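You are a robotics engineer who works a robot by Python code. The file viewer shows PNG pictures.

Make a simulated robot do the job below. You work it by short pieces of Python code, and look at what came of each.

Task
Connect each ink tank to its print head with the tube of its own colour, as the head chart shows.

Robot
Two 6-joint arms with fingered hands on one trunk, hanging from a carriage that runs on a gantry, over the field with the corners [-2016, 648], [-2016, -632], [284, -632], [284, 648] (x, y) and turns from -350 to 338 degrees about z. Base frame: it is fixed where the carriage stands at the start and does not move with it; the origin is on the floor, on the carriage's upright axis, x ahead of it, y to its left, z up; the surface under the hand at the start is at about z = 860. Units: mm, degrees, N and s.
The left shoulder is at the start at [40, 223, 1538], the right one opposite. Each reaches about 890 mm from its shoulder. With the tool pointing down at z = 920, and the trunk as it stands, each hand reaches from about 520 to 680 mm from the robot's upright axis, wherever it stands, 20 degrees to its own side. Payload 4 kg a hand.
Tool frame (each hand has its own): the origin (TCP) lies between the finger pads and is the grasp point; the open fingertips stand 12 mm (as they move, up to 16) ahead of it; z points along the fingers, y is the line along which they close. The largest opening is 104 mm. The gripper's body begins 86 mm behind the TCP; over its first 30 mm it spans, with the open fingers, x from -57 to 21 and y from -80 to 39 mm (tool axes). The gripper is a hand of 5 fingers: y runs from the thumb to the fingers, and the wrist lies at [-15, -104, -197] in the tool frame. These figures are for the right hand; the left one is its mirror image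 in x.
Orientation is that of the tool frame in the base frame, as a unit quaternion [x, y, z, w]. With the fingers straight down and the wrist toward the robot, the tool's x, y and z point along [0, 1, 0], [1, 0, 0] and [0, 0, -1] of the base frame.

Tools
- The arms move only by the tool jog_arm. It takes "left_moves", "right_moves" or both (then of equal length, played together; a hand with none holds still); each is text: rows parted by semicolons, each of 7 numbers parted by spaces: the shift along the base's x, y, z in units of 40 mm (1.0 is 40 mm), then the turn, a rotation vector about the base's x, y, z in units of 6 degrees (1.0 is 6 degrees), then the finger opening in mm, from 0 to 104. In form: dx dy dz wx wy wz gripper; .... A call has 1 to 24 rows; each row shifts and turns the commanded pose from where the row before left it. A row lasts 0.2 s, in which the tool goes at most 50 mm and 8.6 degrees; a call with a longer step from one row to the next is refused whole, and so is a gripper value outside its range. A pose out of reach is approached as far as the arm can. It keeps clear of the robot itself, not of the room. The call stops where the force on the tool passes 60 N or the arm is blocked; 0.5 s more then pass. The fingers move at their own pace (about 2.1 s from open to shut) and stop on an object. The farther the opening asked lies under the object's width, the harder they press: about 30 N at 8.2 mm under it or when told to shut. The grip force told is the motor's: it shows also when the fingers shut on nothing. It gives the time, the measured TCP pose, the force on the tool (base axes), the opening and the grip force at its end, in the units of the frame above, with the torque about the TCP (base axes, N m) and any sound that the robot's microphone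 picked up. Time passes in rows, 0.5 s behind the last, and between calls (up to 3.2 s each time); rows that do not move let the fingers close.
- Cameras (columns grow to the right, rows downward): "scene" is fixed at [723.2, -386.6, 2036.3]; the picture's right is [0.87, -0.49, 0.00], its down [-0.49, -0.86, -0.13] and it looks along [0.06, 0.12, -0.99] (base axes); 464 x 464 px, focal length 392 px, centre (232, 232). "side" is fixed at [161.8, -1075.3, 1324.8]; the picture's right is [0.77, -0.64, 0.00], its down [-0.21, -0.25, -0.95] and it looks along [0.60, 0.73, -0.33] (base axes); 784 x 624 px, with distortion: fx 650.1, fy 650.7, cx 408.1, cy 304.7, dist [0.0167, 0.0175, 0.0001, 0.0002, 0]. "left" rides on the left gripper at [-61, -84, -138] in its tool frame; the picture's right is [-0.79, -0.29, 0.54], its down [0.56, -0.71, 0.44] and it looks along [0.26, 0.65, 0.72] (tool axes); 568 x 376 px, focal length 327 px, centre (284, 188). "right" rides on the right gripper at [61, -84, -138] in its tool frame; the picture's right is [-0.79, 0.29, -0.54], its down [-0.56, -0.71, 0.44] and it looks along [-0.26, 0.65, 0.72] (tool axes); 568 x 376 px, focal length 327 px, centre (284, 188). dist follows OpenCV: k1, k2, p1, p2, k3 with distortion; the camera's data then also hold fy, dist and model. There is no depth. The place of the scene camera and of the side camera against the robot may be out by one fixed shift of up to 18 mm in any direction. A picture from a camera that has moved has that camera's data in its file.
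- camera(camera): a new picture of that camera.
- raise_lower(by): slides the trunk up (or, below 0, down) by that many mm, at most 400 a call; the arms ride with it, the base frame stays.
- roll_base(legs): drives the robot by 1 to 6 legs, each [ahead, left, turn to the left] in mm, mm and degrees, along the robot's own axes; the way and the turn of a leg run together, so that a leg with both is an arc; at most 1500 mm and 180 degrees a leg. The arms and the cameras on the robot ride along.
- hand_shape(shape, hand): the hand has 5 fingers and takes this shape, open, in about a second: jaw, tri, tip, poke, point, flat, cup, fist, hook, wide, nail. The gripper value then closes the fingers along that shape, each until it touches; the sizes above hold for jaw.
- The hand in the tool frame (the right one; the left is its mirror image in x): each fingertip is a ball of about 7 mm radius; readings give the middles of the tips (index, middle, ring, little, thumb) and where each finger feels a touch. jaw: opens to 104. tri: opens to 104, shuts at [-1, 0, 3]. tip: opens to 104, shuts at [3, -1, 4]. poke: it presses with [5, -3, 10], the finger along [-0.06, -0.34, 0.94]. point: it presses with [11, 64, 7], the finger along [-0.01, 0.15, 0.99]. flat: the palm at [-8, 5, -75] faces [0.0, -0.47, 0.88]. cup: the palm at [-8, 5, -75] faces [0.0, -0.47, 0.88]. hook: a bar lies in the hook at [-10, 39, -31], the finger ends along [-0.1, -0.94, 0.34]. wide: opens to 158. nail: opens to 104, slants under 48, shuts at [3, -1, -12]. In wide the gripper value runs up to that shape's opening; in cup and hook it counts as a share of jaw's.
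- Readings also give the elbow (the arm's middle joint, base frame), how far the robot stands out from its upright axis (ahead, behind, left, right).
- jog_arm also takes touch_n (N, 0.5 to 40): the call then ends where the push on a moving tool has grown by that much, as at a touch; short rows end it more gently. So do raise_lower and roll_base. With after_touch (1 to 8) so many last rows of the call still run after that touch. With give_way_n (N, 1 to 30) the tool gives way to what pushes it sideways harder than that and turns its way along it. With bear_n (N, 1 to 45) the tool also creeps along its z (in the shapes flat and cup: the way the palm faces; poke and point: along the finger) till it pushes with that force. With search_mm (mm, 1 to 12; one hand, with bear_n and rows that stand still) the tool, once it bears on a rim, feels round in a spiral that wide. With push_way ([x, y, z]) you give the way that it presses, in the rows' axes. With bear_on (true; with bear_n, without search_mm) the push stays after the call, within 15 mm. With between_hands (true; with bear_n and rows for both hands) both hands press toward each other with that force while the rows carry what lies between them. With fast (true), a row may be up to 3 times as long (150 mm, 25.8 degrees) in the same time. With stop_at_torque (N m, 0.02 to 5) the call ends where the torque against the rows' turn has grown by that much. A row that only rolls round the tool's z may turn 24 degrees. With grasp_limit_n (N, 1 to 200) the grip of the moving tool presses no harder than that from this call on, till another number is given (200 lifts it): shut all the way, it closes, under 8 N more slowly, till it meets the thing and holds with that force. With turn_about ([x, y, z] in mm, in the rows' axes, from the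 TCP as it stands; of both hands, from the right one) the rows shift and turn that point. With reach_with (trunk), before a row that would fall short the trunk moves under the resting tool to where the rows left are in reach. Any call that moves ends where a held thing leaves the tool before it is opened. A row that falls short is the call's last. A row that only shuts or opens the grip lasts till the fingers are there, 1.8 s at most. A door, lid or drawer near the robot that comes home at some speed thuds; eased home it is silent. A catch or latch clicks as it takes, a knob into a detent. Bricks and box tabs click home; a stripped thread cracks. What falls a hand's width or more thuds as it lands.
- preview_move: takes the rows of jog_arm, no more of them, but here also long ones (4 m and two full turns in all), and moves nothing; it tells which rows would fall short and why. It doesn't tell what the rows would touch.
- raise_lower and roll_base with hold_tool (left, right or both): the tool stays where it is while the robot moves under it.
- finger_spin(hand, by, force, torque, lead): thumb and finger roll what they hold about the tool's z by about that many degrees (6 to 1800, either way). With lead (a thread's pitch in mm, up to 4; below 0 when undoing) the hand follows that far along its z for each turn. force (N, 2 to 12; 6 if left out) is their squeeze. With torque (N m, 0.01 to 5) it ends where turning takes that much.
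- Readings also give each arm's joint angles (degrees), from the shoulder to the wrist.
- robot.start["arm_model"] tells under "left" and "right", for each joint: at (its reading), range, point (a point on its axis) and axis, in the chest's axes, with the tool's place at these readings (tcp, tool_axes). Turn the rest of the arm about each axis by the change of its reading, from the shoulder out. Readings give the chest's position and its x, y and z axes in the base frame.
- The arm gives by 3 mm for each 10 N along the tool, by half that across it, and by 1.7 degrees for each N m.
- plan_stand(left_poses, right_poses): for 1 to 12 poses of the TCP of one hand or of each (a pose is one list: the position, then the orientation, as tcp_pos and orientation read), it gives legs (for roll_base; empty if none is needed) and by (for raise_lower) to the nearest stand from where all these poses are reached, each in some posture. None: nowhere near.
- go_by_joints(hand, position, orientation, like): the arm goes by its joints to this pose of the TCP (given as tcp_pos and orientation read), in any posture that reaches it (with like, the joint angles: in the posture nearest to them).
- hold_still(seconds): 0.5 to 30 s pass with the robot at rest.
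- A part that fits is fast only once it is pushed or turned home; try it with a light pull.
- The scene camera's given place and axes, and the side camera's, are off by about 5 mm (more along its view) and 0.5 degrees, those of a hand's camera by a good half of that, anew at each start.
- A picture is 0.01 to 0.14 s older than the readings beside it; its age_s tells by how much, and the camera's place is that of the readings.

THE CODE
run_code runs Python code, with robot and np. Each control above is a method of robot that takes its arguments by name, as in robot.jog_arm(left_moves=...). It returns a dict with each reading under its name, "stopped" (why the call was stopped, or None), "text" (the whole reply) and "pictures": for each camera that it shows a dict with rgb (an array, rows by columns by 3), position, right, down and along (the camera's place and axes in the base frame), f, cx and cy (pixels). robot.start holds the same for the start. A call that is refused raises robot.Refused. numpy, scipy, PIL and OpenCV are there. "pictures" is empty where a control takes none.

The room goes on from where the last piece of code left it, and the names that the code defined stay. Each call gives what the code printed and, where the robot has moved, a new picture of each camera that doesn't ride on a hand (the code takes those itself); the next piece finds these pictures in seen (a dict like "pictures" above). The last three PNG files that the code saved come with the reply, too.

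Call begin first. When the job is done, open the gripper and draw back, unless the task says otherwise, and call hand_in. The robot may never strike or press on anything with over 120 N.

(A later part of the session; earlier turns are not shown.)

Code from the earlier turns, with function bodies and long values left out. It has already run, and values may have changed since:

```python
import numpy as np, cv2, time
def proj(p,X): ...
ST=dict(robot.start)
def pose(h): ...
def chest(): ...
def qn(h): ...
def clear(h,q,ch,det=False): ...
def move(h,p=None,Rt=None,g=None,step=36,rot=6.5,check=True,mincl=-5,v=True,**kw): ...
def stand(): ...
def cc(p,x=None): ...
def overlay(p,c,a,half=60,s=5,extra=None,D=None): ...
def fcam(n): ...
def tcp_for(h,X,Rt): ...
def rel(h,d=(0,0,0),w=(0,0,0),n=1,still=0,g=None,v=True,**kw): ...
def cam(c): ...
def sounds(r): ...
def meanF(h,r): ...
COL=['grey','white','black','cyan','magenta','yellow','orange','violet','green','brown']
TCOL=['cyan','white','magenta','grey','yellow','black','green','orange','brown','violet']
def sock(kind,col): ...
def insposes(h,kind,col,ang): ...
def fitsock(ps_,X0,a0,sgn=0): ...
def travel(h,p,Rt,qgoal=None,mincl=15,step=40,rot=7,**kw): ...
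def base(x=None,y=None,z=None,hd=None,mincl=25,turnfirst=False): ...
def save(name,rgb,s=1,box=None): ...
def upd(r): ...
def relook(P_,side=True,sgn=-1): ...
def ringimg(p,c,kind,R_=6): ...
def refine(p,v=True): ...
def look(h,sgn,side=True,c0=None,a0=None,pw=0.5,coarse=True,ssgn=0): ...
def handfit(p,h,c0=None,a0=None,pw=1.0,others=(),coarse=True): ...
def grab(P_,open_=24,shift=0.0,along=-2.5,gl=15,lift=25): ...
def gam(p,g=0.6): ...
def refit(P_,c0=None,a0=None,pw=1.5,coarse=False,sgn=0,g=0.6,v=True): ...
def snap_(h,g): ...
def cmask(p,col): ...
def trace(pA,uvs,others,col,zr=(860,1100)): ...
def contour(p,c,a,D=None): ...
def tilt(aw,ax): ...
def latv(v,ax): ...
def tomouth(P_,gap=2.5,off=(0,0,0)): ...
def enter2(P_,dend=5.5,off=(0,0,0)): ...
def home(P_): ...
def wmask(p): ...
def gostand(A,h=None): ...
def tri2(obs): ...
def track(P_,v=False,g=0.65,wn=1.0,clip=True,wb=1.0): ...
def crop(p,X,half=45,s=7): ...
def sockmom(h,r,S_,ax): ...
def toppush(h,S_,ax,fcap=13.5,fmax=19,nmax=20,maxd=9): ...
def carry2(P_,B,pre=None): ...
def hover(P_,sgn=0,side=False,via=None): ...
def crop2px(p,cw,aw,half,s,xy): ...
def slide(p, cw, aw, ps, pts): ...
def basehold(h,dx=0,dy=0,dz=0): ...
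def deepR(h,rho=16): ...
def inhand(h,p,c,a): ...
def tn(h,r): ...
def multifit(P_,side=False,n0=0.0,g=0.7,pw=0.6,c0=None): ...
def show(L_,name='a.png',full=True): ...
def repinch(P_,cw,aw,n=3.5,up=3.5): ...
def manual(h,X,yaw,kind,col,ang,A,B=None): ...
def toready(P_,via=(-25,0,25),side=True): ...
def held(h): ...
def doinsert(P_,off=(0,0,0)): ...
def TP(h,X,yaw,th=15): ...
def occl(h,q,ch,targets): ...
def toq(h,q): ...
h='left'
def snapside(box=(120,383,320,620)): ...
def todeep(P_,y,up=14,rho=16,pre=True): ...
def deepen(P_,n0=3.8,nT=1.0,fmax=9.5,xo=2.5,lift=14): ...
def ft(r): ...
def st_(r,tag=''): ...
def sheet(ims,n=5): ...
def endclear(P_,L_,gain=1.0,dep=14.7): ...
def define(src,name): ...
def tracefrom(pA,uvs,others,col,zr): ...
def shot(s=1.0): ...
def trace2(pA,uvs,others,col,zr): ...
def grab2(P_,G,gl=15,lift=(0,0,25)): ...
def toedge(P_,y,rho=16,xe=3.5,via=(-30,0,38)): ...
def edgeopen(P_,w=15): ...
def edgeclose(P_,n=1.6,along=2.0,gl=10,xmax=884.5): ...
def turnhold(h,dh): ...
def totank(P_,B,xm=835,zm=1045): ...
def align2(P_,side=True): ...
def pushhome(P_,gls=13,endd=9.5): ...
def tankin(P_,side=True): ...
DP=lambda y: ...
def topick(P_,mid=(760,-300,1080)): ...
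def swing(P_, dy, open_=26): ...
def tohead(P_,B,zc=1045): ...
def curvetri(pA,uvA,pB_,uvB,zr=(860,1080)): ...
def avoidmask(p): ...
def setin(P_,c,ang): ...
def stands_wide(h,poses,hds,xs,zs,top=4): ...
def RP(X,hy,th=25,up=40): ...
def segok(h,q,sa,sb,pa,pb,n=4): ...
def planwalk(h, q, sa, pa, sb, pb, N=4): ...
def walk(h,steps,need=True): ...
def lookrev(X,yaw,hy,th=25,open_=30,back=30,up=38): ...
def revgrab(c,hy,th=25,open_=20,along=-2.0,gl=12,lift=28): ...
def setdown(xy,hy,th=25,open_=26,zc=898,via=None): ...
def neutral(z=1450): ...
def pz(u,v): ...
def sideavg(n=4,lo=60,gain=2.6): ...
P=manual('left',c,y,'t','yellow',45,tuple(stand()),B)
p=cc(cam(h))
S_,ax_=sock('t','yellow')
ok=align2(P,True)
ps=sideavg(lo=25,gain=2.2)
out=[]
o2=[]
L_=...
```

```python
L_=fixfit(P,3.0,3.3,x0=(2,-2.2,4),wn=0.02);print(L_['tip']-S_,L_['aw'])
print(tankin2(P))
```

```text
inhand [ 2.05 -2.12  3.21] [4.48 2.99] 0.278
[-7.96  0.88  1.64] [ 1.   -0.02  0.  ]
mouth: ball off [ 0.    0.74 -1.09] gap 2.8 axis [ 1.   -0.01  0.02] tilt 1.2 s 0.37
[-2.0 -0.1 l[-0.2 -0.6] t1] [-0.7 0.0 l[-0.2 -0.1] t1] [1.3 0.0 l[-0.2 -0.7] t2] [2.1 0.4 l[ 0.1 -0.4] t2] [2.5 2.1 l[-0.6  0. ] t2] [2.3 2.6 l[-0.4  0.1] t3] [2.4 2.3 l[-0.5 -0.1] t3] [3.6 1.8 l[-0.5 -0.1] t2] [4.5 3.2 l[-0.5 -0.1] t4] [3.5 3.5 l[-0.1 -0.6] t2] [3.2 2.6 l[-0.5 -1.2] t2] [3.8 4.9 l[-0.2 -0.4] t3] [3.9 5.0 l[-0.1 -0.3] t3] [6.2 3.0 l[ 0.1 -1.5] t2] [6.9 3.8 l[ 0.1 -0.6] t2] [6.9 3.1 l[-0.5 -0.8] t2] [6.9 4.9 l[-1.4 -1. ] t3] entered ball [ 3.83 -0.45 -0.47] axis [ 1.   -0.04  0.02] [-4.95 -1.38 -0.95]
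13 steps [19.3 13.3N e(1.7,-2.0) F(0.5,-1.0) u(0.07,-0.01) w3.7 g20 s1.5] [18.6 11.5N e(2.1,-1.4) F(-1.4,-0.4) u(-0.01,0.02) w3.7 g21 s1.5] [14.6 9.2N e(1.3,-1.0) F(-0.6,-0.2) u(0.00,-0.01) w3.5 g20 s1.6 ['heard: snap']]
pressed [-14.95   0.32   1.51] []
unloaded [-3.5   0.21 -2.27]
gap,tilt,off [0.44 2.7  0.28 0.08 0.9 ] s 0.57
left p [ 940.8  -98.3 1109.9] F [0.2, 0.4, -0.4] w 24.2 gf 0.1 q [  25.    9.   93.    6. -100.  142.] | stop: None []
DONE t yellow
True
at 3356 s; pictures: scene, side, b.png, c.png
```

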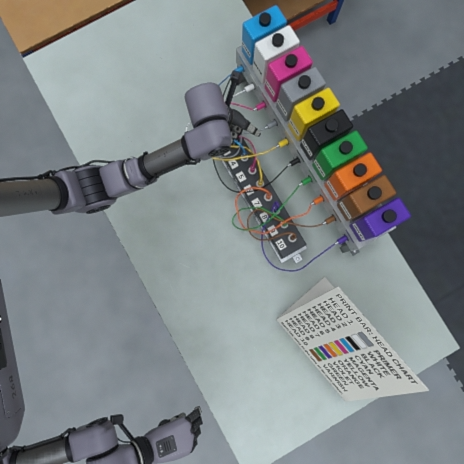

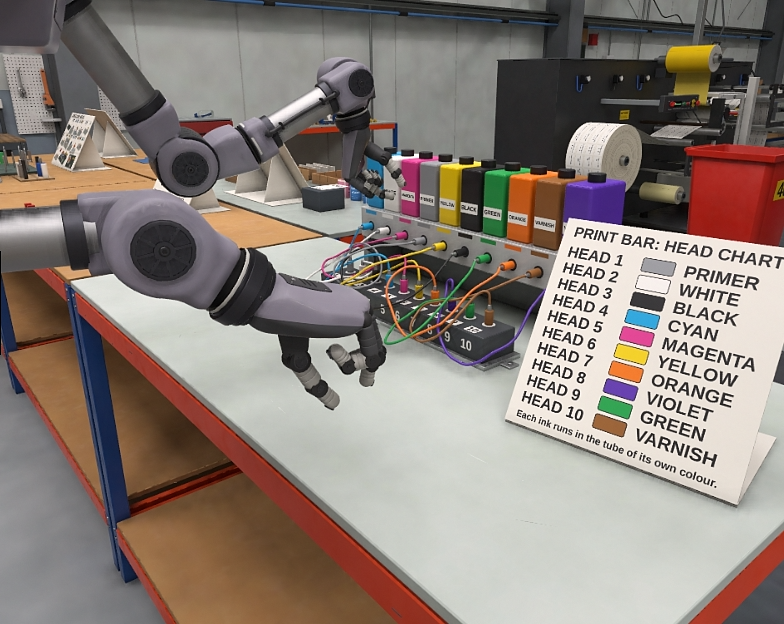

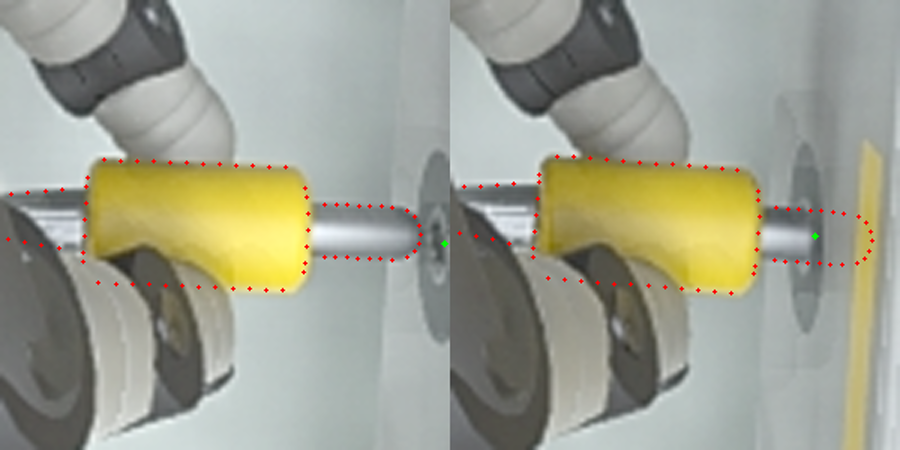

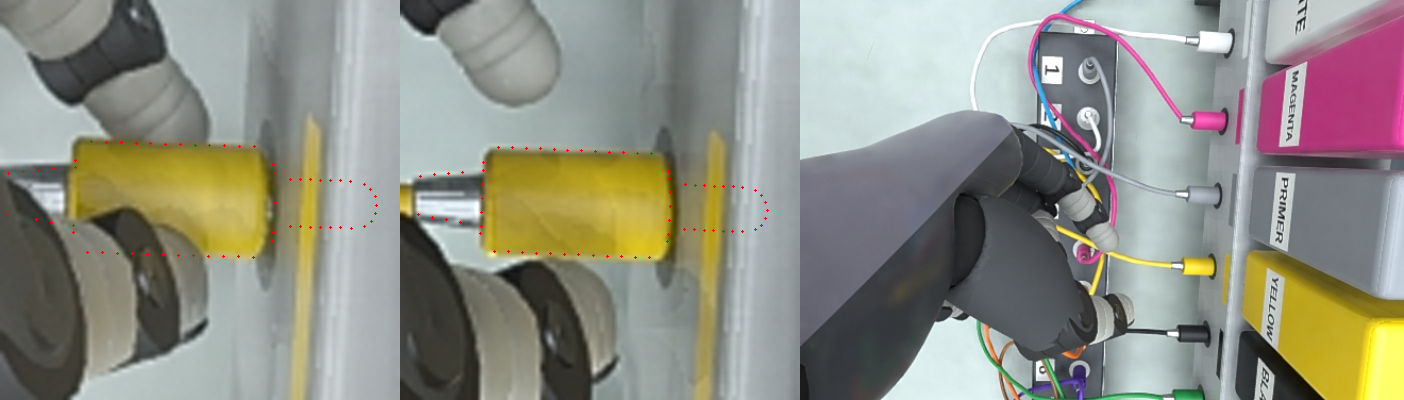

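```python
IP=insposes(h,'t','yellow',45);Rt=IP[0][1]
y0=stand()[1]
move(h,tcp_for(h,[978,y0+146,1078],Rt),Rt,v=False);print(clear(h,qn(h),chest(),True))
SV=[]
for yy in (-131,-8,100,-250,-370,-440):
    base(y=yy-146);rel(h,still=2,v=False);p=refine(cc(cam(h)),False);SV.append(p)
save('a.png',np.vstack([np.hstack([q['rgb'] for q in SV[:3]]),np.hstack([q['rgb'] for q in SV[3:]])]))
```

```text
{'table': (204, 17), 'bar': (148, 17), 'rack': (104, 17), 'tanks': (76, 19), 'cam': (908, 0), 'bench2': (657, 15), 'chart': (361, 10)}
stand [ 278.3 -280.8 1486.4  -14.9]
stand [ 276.4 -153.  1487.4  -14.7]
stand [ 273.6  -51.3 1486.   -14.6]
stand [ 269.1 -390.5 1485.9  -15.1]
stand [ 274.6 -515.7 1487.3  -15. ]
stand [ 275.4 -586.8 1486.3  -15. ]
at 3369 s; pictures: scene, side, a.png
```

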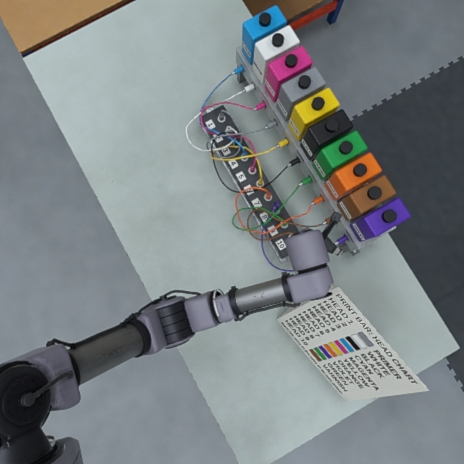

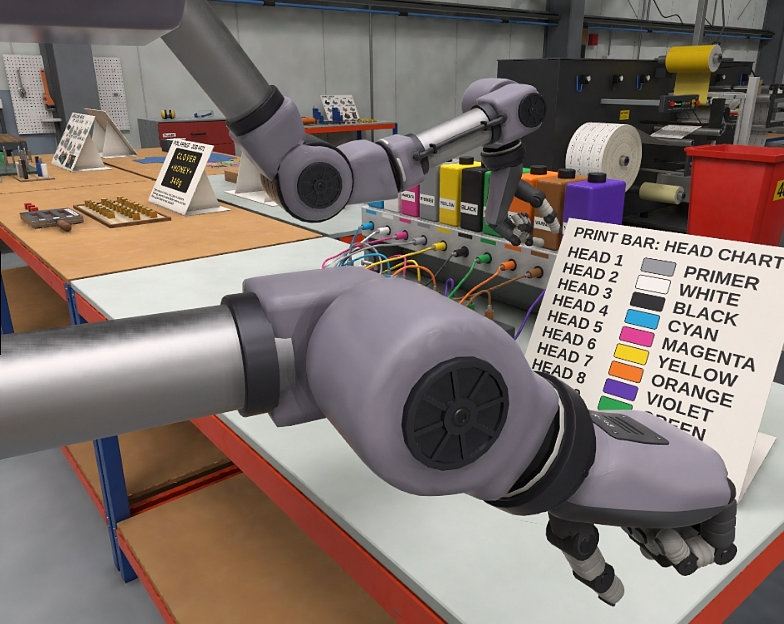

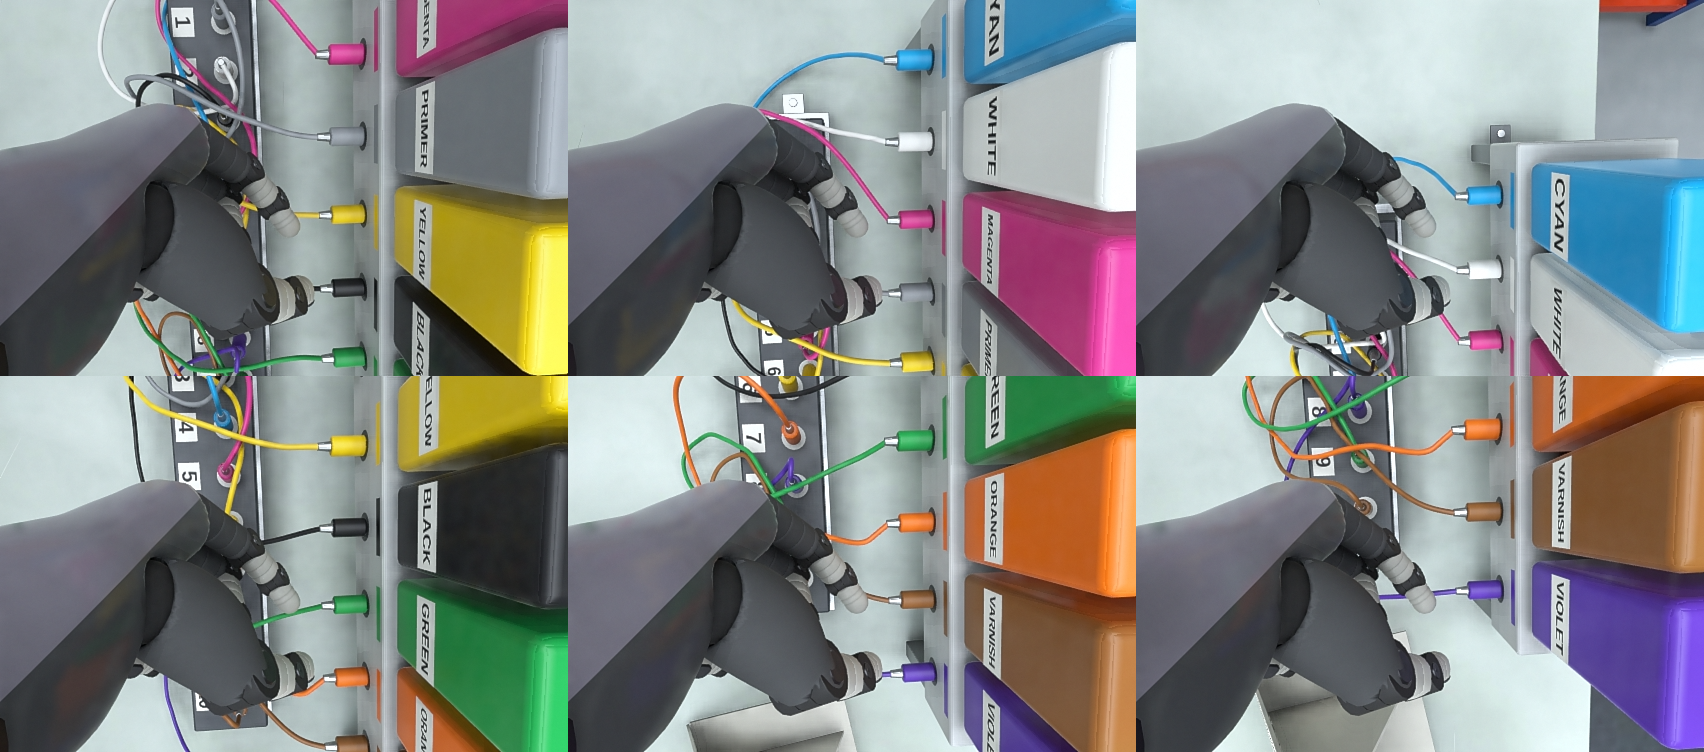

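```python
import io,contextlib
tiles=[]
for col in TCOL:
    S_,ax_=sock('t',col);gs=[];best=None
    for p in SV:
        uv=np.array(proj(p,(S_-ax_*13)[None])).ravel()
        if 30<uv[1]<345:
            with contextlib.redirect_stdout(io.StringIO()): cw,aw,g=fitsock([p],S_,ax_)
            gs.append(round(float(g),2))
            if best is None or abs(uv[1]-150)<best[0]: best=(abs(uv[1]-150),cv2.resize(crop(p,S_-ax_*13,30,5),(300,300)))
    print(col,gs);tiles.append(best[1])
save('a.png',np.vstack([np.hstack(tiles[:5]),np.hstack(tiles[5:])]))
base(y=-420);base(x=140)
```

```text
cyan [-0.65, -0.65]
white [-0.9, -0.61]
magenta [-0.65, 0.17, 0.23]
grey [-0.87, 1.16]
yellow [-0.92, -0.68]
black [0.4, 0.2]
green [0.85, -1.28]
orange [0.78, -2.12, 0.67]
brown [-1.29, 0.86]
violet [-1.35, 0.85]
stand [ 275.4 -425.  1487.1  -15.1]
stand [ 143.  -413.2 1486.8  -15.3]
at 3372 s; pictures: scene, side, a.png
```

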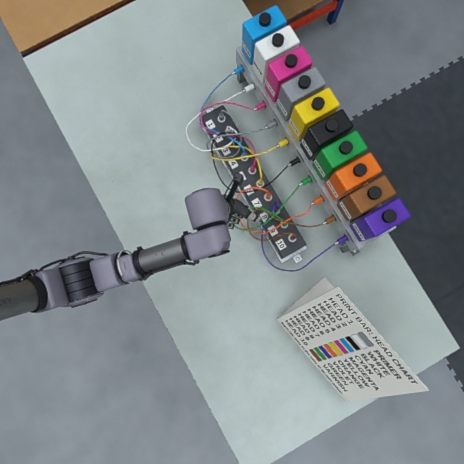

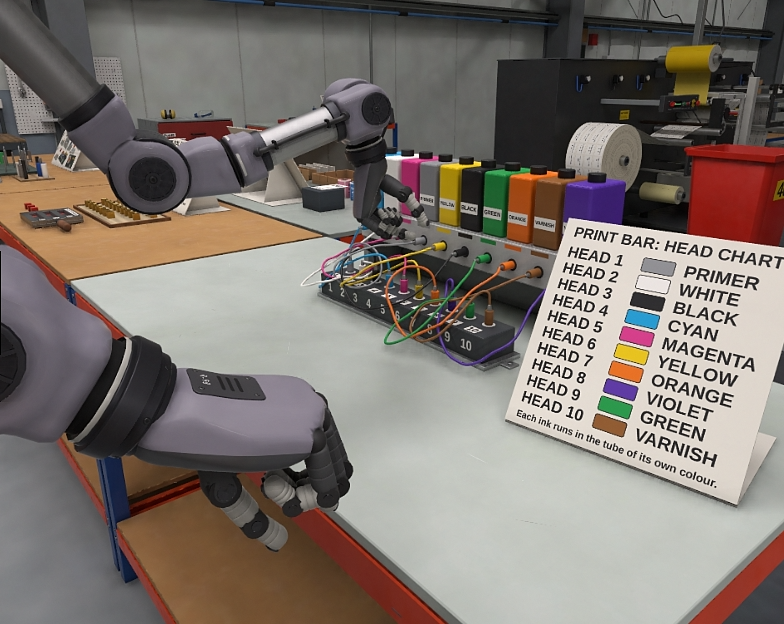

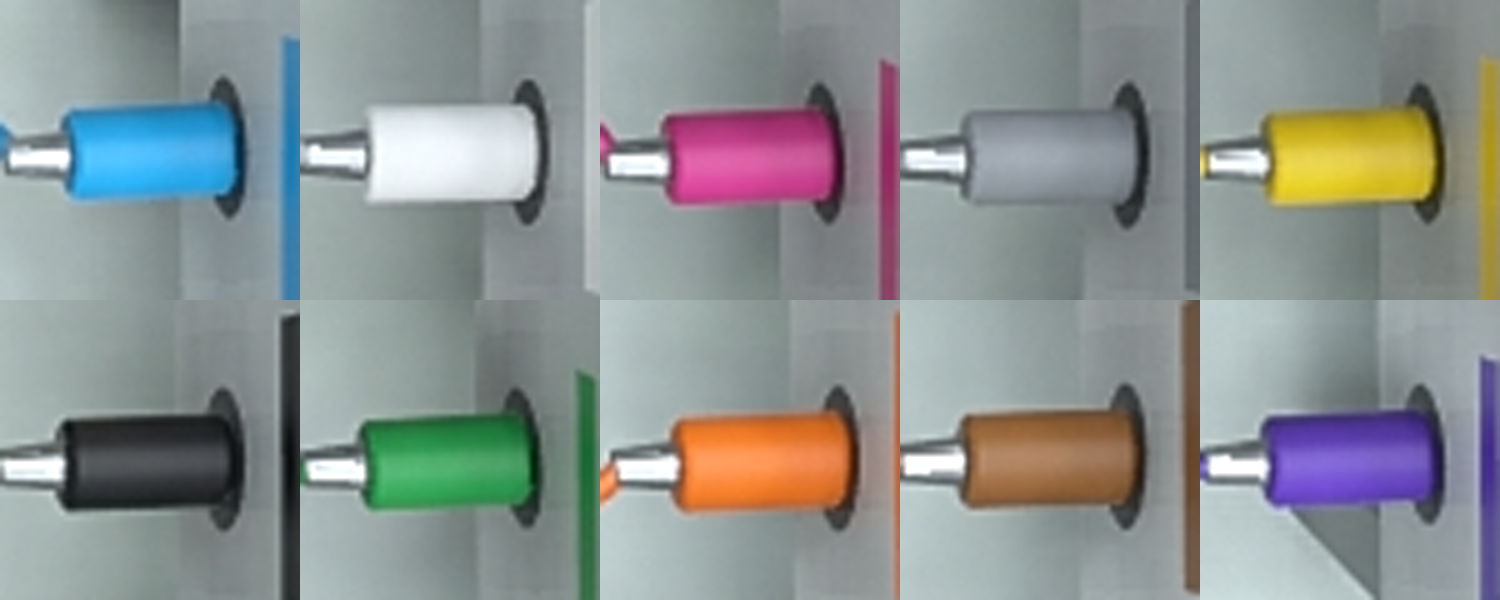

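```python
Rd=deepR(h,22)
base(x=90)
move(h,*TP(h,[745,-260,1050],-60,30),v=False)
basehold(h,dz=1350-stand()[2])
travel(h,tcp_for(h,[752,-230,950],Rd),Rd,step=25,rot=6)
dy0=pose(h)[0][1]-stand()[1];print(dy0,cc(cam(h))['position'])
SH=[]
for yy in (-330,-260,-190,-110,-40,30,90,150):
    base(y=yy-dy0);rel(h,still=2,v=False);SH.append(refine(cc(cam(h)),False))
save('a.png',np.vstack([np.hstack([q['rgb'][:250,170:] for q in SH[i:i+4]]) for i in (0,4)]))
```

```text
stand [  92.1 -418.2 1486.4  -15. ]
None
stand [  91.8 -418.2 1353.5  -15. ] [ 743.5 -256.6 1052.1]
left p [ 751.7 -224.3  951. ] F [0.0, 0.2, -0.3] w 24.2 gf 0.0 q [  2.  22.  98.  24. -34.  39.] | stop: None []
193.89999999999998 [ 620.2  -218.09 1068.5 ]
stand [  92.2 -523.8 1352.6  -15.4]
stand [  89.7 -456.4 1352.9  -15. ]
stand [  95.5 -380.6 1353.5  -15.2]
stand [  91.1 -306.8 1352.3  -15.2]
stand [  90.5 -234.7 1352.6  -15. ]
stand [  91.8 -168.  1352.2  -14.7]
stand [  90.6 -102.4 1353.   -15. ]
stand [  91.7  -43.4 1353.6  -14.4]
at 3397 s; pictures: scene, side, a.png
```

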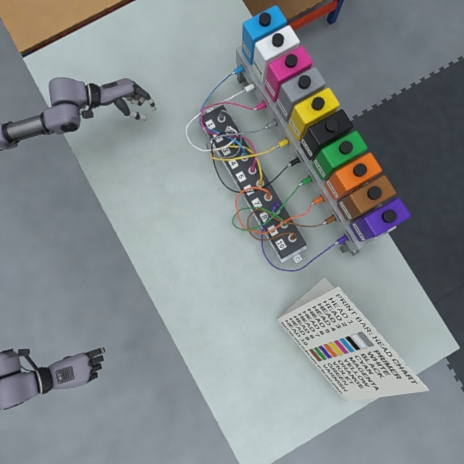

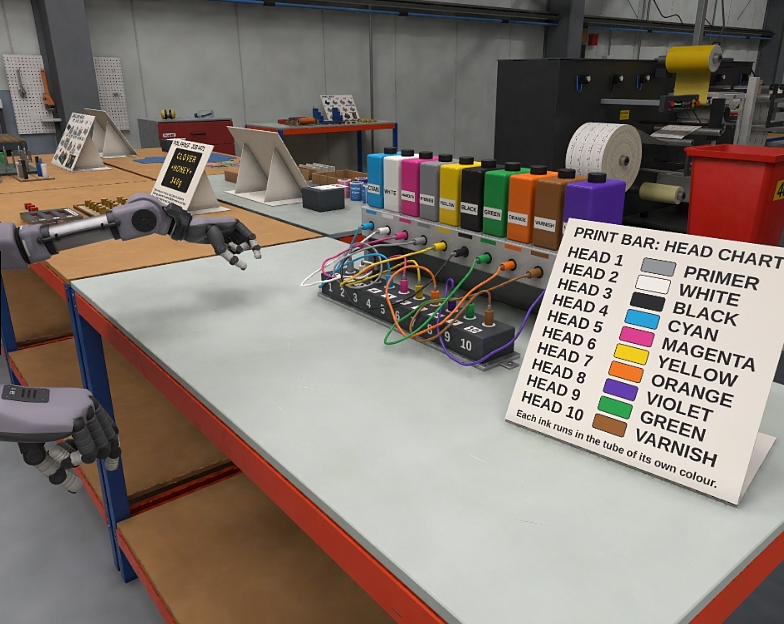

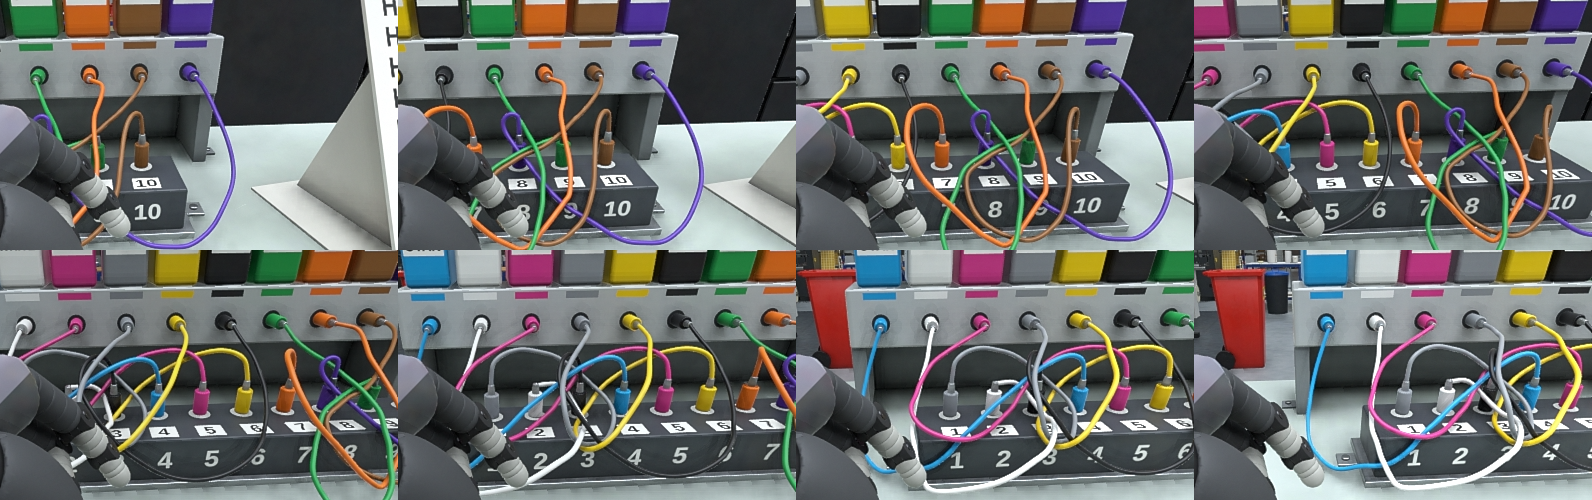

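```python
rowsI=[]
for col in COL:
    S_,ax_=sock('h',col);cand=[]
    for p in SH:
        uv=np.array(proj(p,(S_-ax_*13)[None])).ravel()
        if 255<uv[0]<545: cand.append((uv[0],p))
    cand.sort(key=lambda t:t[0]);gs=[];t=[]
    for u,p in cand[:3]:
        with contextlib.redirect_stdout(io.StringIO()): cw,aw,g=fitsock([p],S_,ax_)
        gs.append(round(float(g),1));t.append(cv2.resize(overlay(gam(p,.75),S_-ax_*13,ax_,24,7),(336,336))[:,68:268])
    while len(t)<3: t.append(t[-1]*0)
    print(col,gs);rowsI.append(np.vstack(t))
save('a.png',np.hstack(rowsI[:5]));save('b.png',np.hstack(rowsI[5:]))
```

```text
grey [-0.4, -0.1, -0.3]
white [-0.5, 0.1, 0.2]
black [7.0, -0.6, 8.4]
cyan [0.6, -0.8, -0.5]
magenta [0.6, -0.3, -0.3]
yellow [-0.6, 0.3, -0.4]
orange [-0.4, 0.0, -0.4]
violet [0.2, 1.1, 0.1]
green [6.2, -0.2, -0.0]
brown [-0.2, -0.4, 0.3]
at 3397 s; pictures: a.png, b.png
```

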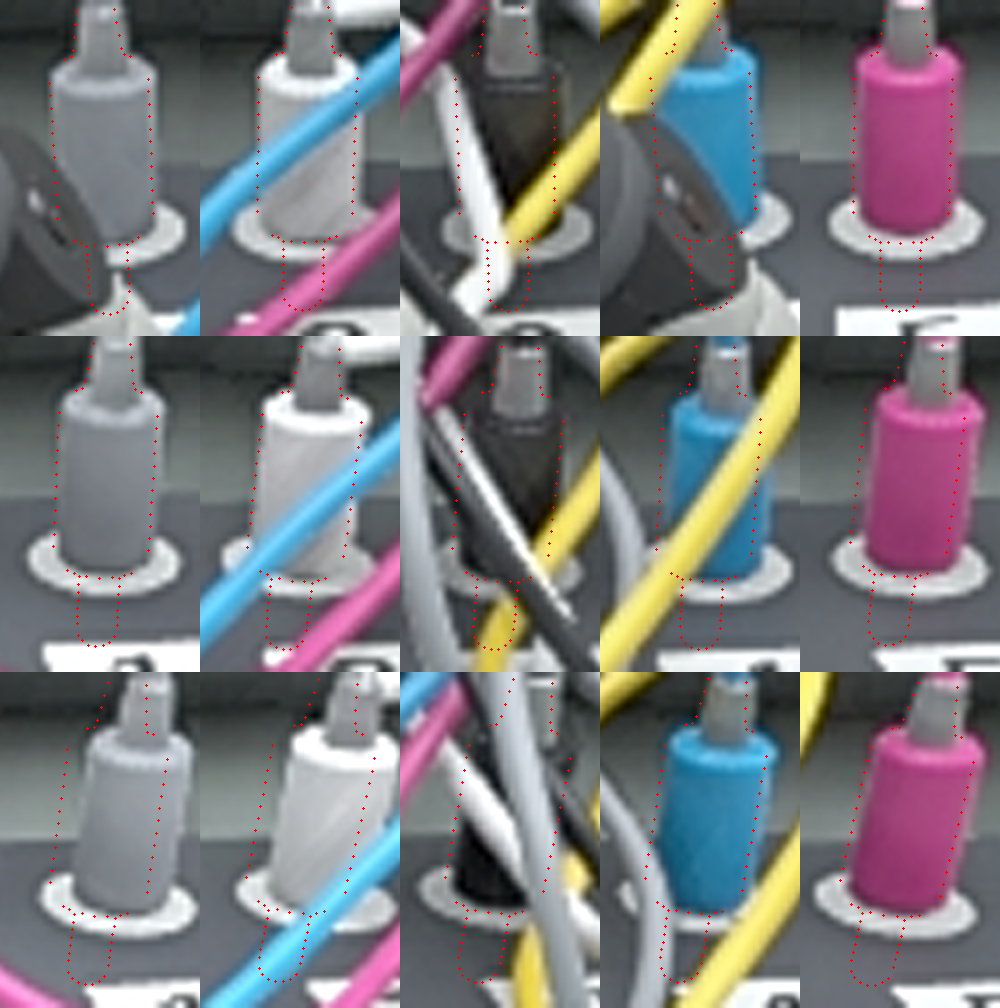

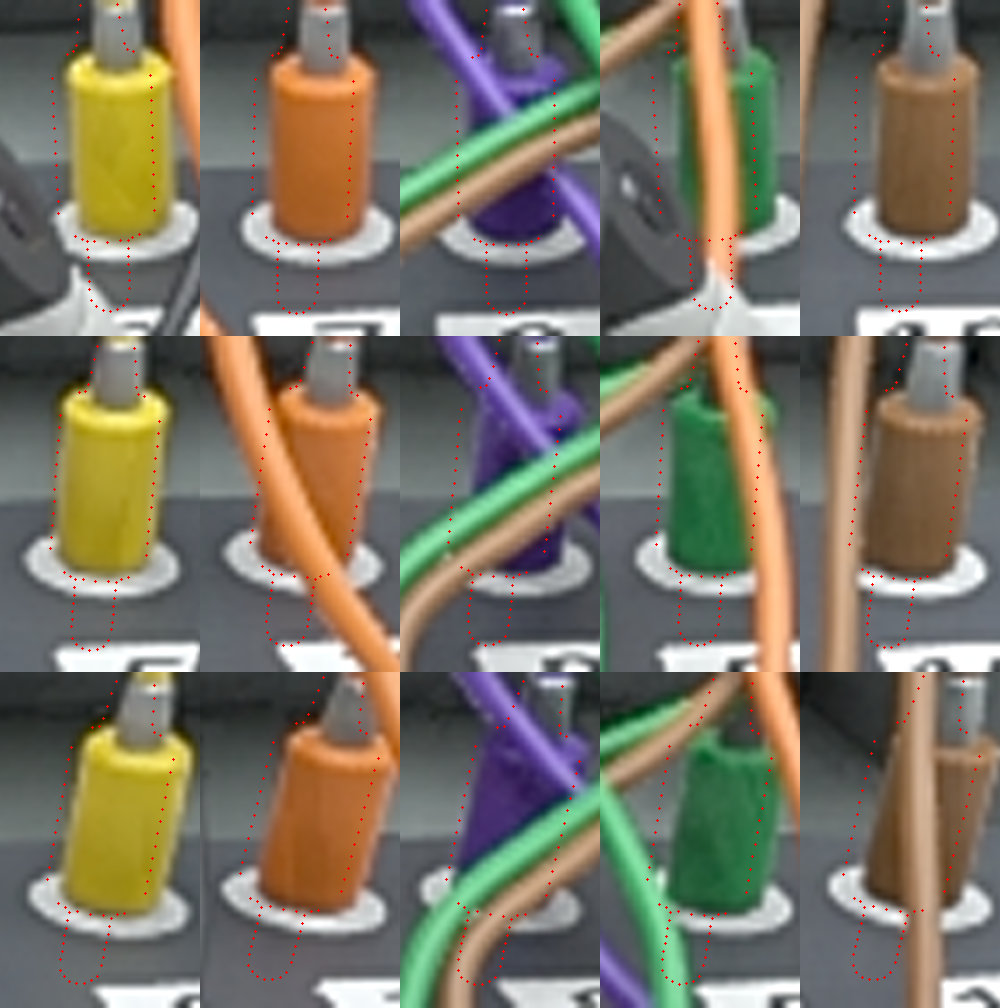

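```python
base(z=1480);base(x=-80,y=-120)
for hh in ('left','right'):
    r=rel(hh,still=3,g=100,v=False);print(hh,r[hh+'_grip_width'],pose(hh)[0],r.get(hh+'_touch'),clear(hh,qn(hh),chest()))
r=upd(robot.hold_still(seconds=15));print(r['stopped'],sounds(r))
ps=fcam('scene');save('a.png',cv2.resize(ps['rgb'][0:420,130:464],None,fx=2.8,fy=2.8,interpolation=cv2.INTER_CUBIC))
p2=fcam('side');save('b.png',cv2.resize(p2['rgb'][130:510,280:784],None,fx=2.8,fy=2.8,interpolation=cv2.INTER_CUBIC))
st0=robot.start['pictures'];save('c.png',np.hstack([st0['scene']['rgb'],ps['rgb']]),1.6)
```

```text
stand [  91.7  -43.1 1478.9  -14.4]
stand [ -81.3 -123.5 1478.8  -14.7]
left 94.5 [ 577.2   80.3 1077.4] None 219.37159257041844
right 97.6 [ 116.1 -458.2 1027.1] None 404.0366759154875
None []
at 3424 s; pictures: scene, side, a.png, b.png, c.png
```

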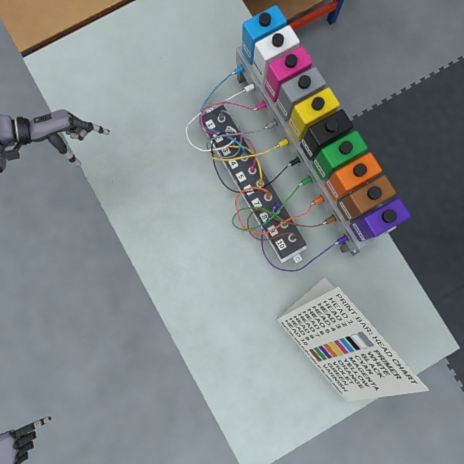

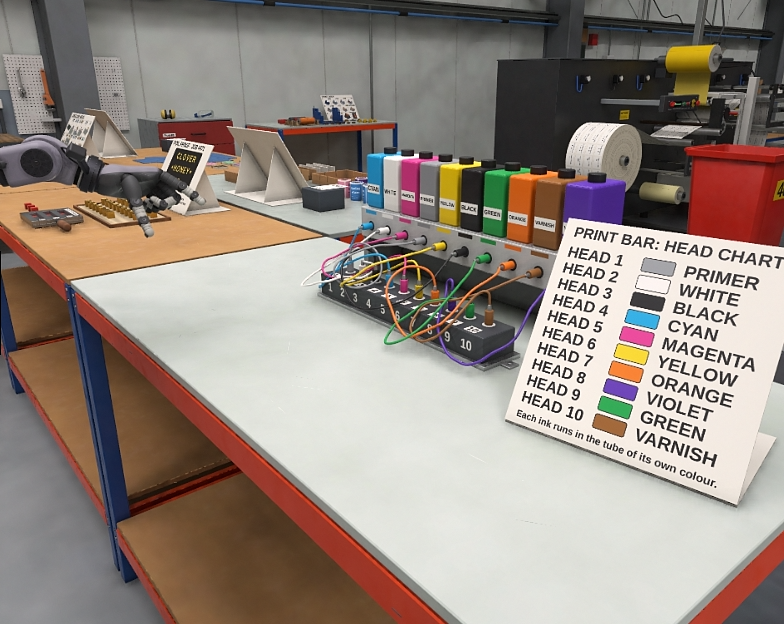

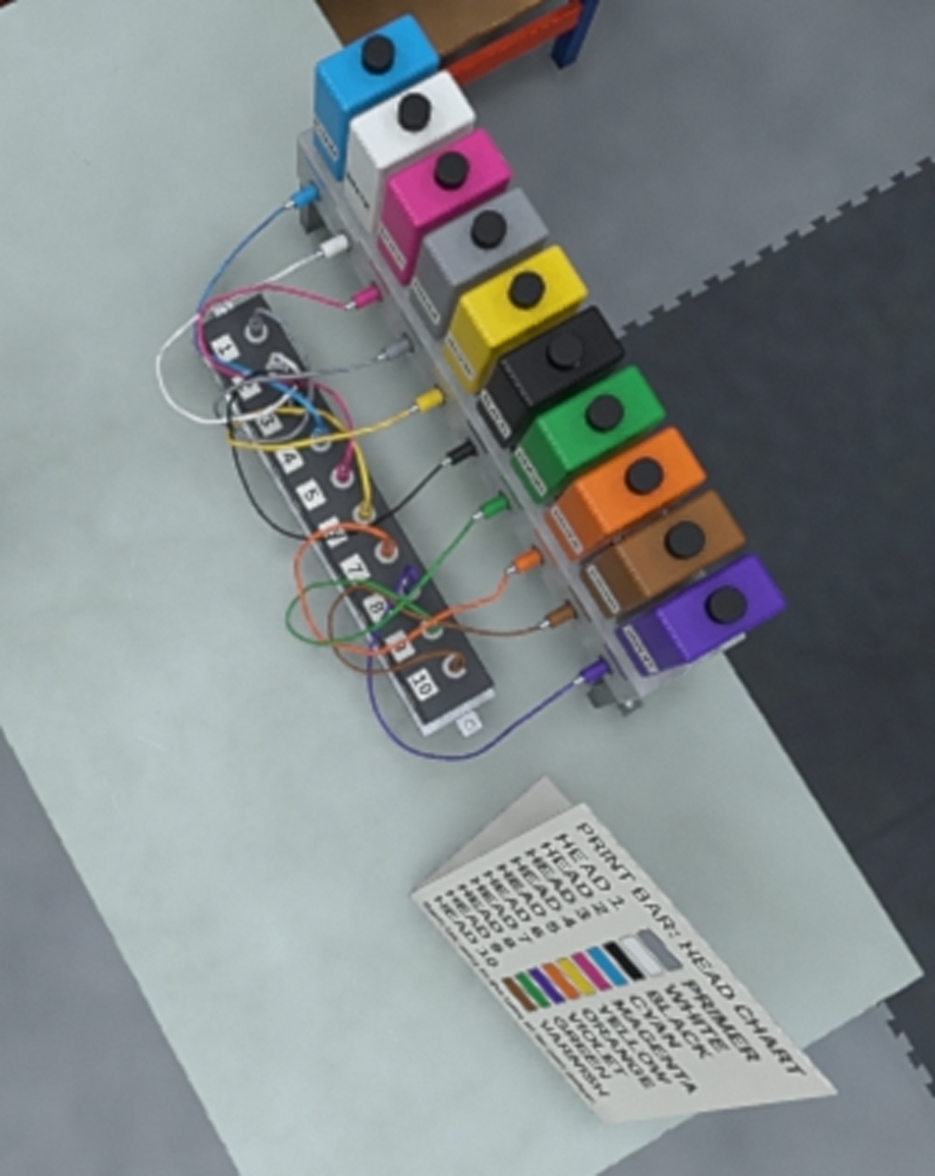

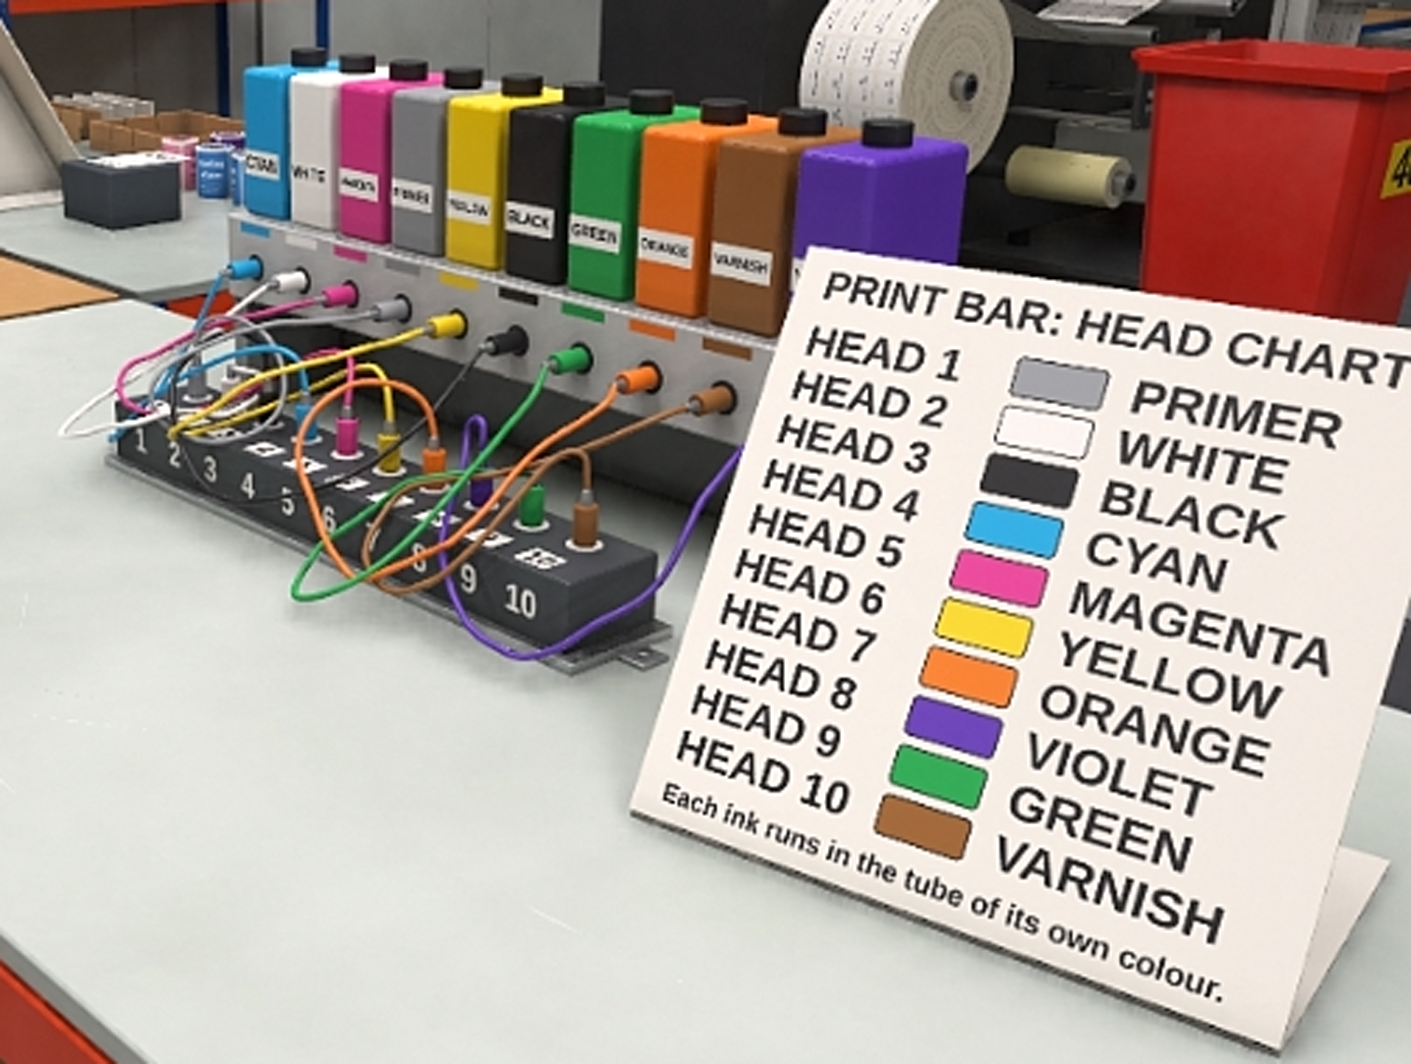

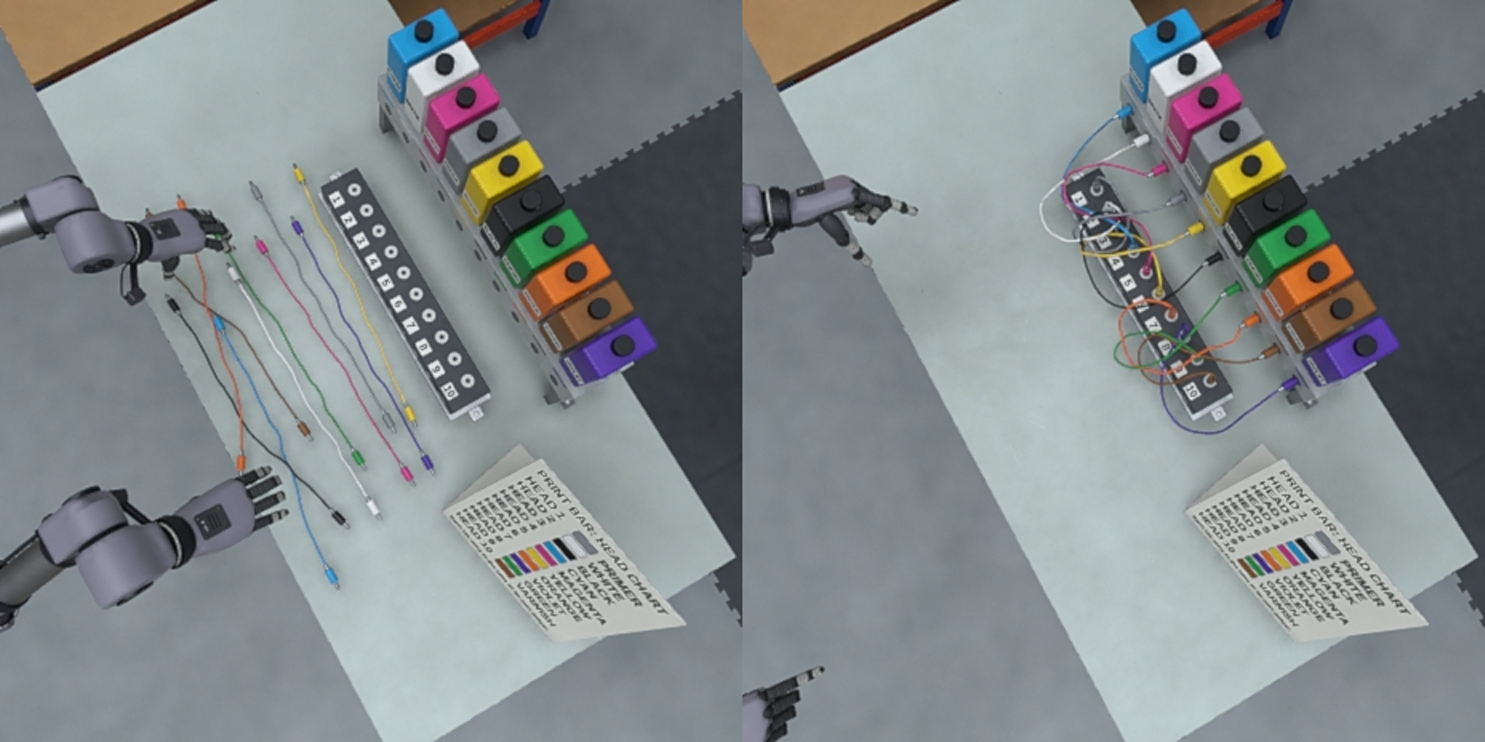

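Request:
hand_in()

```text
Handed in.
```

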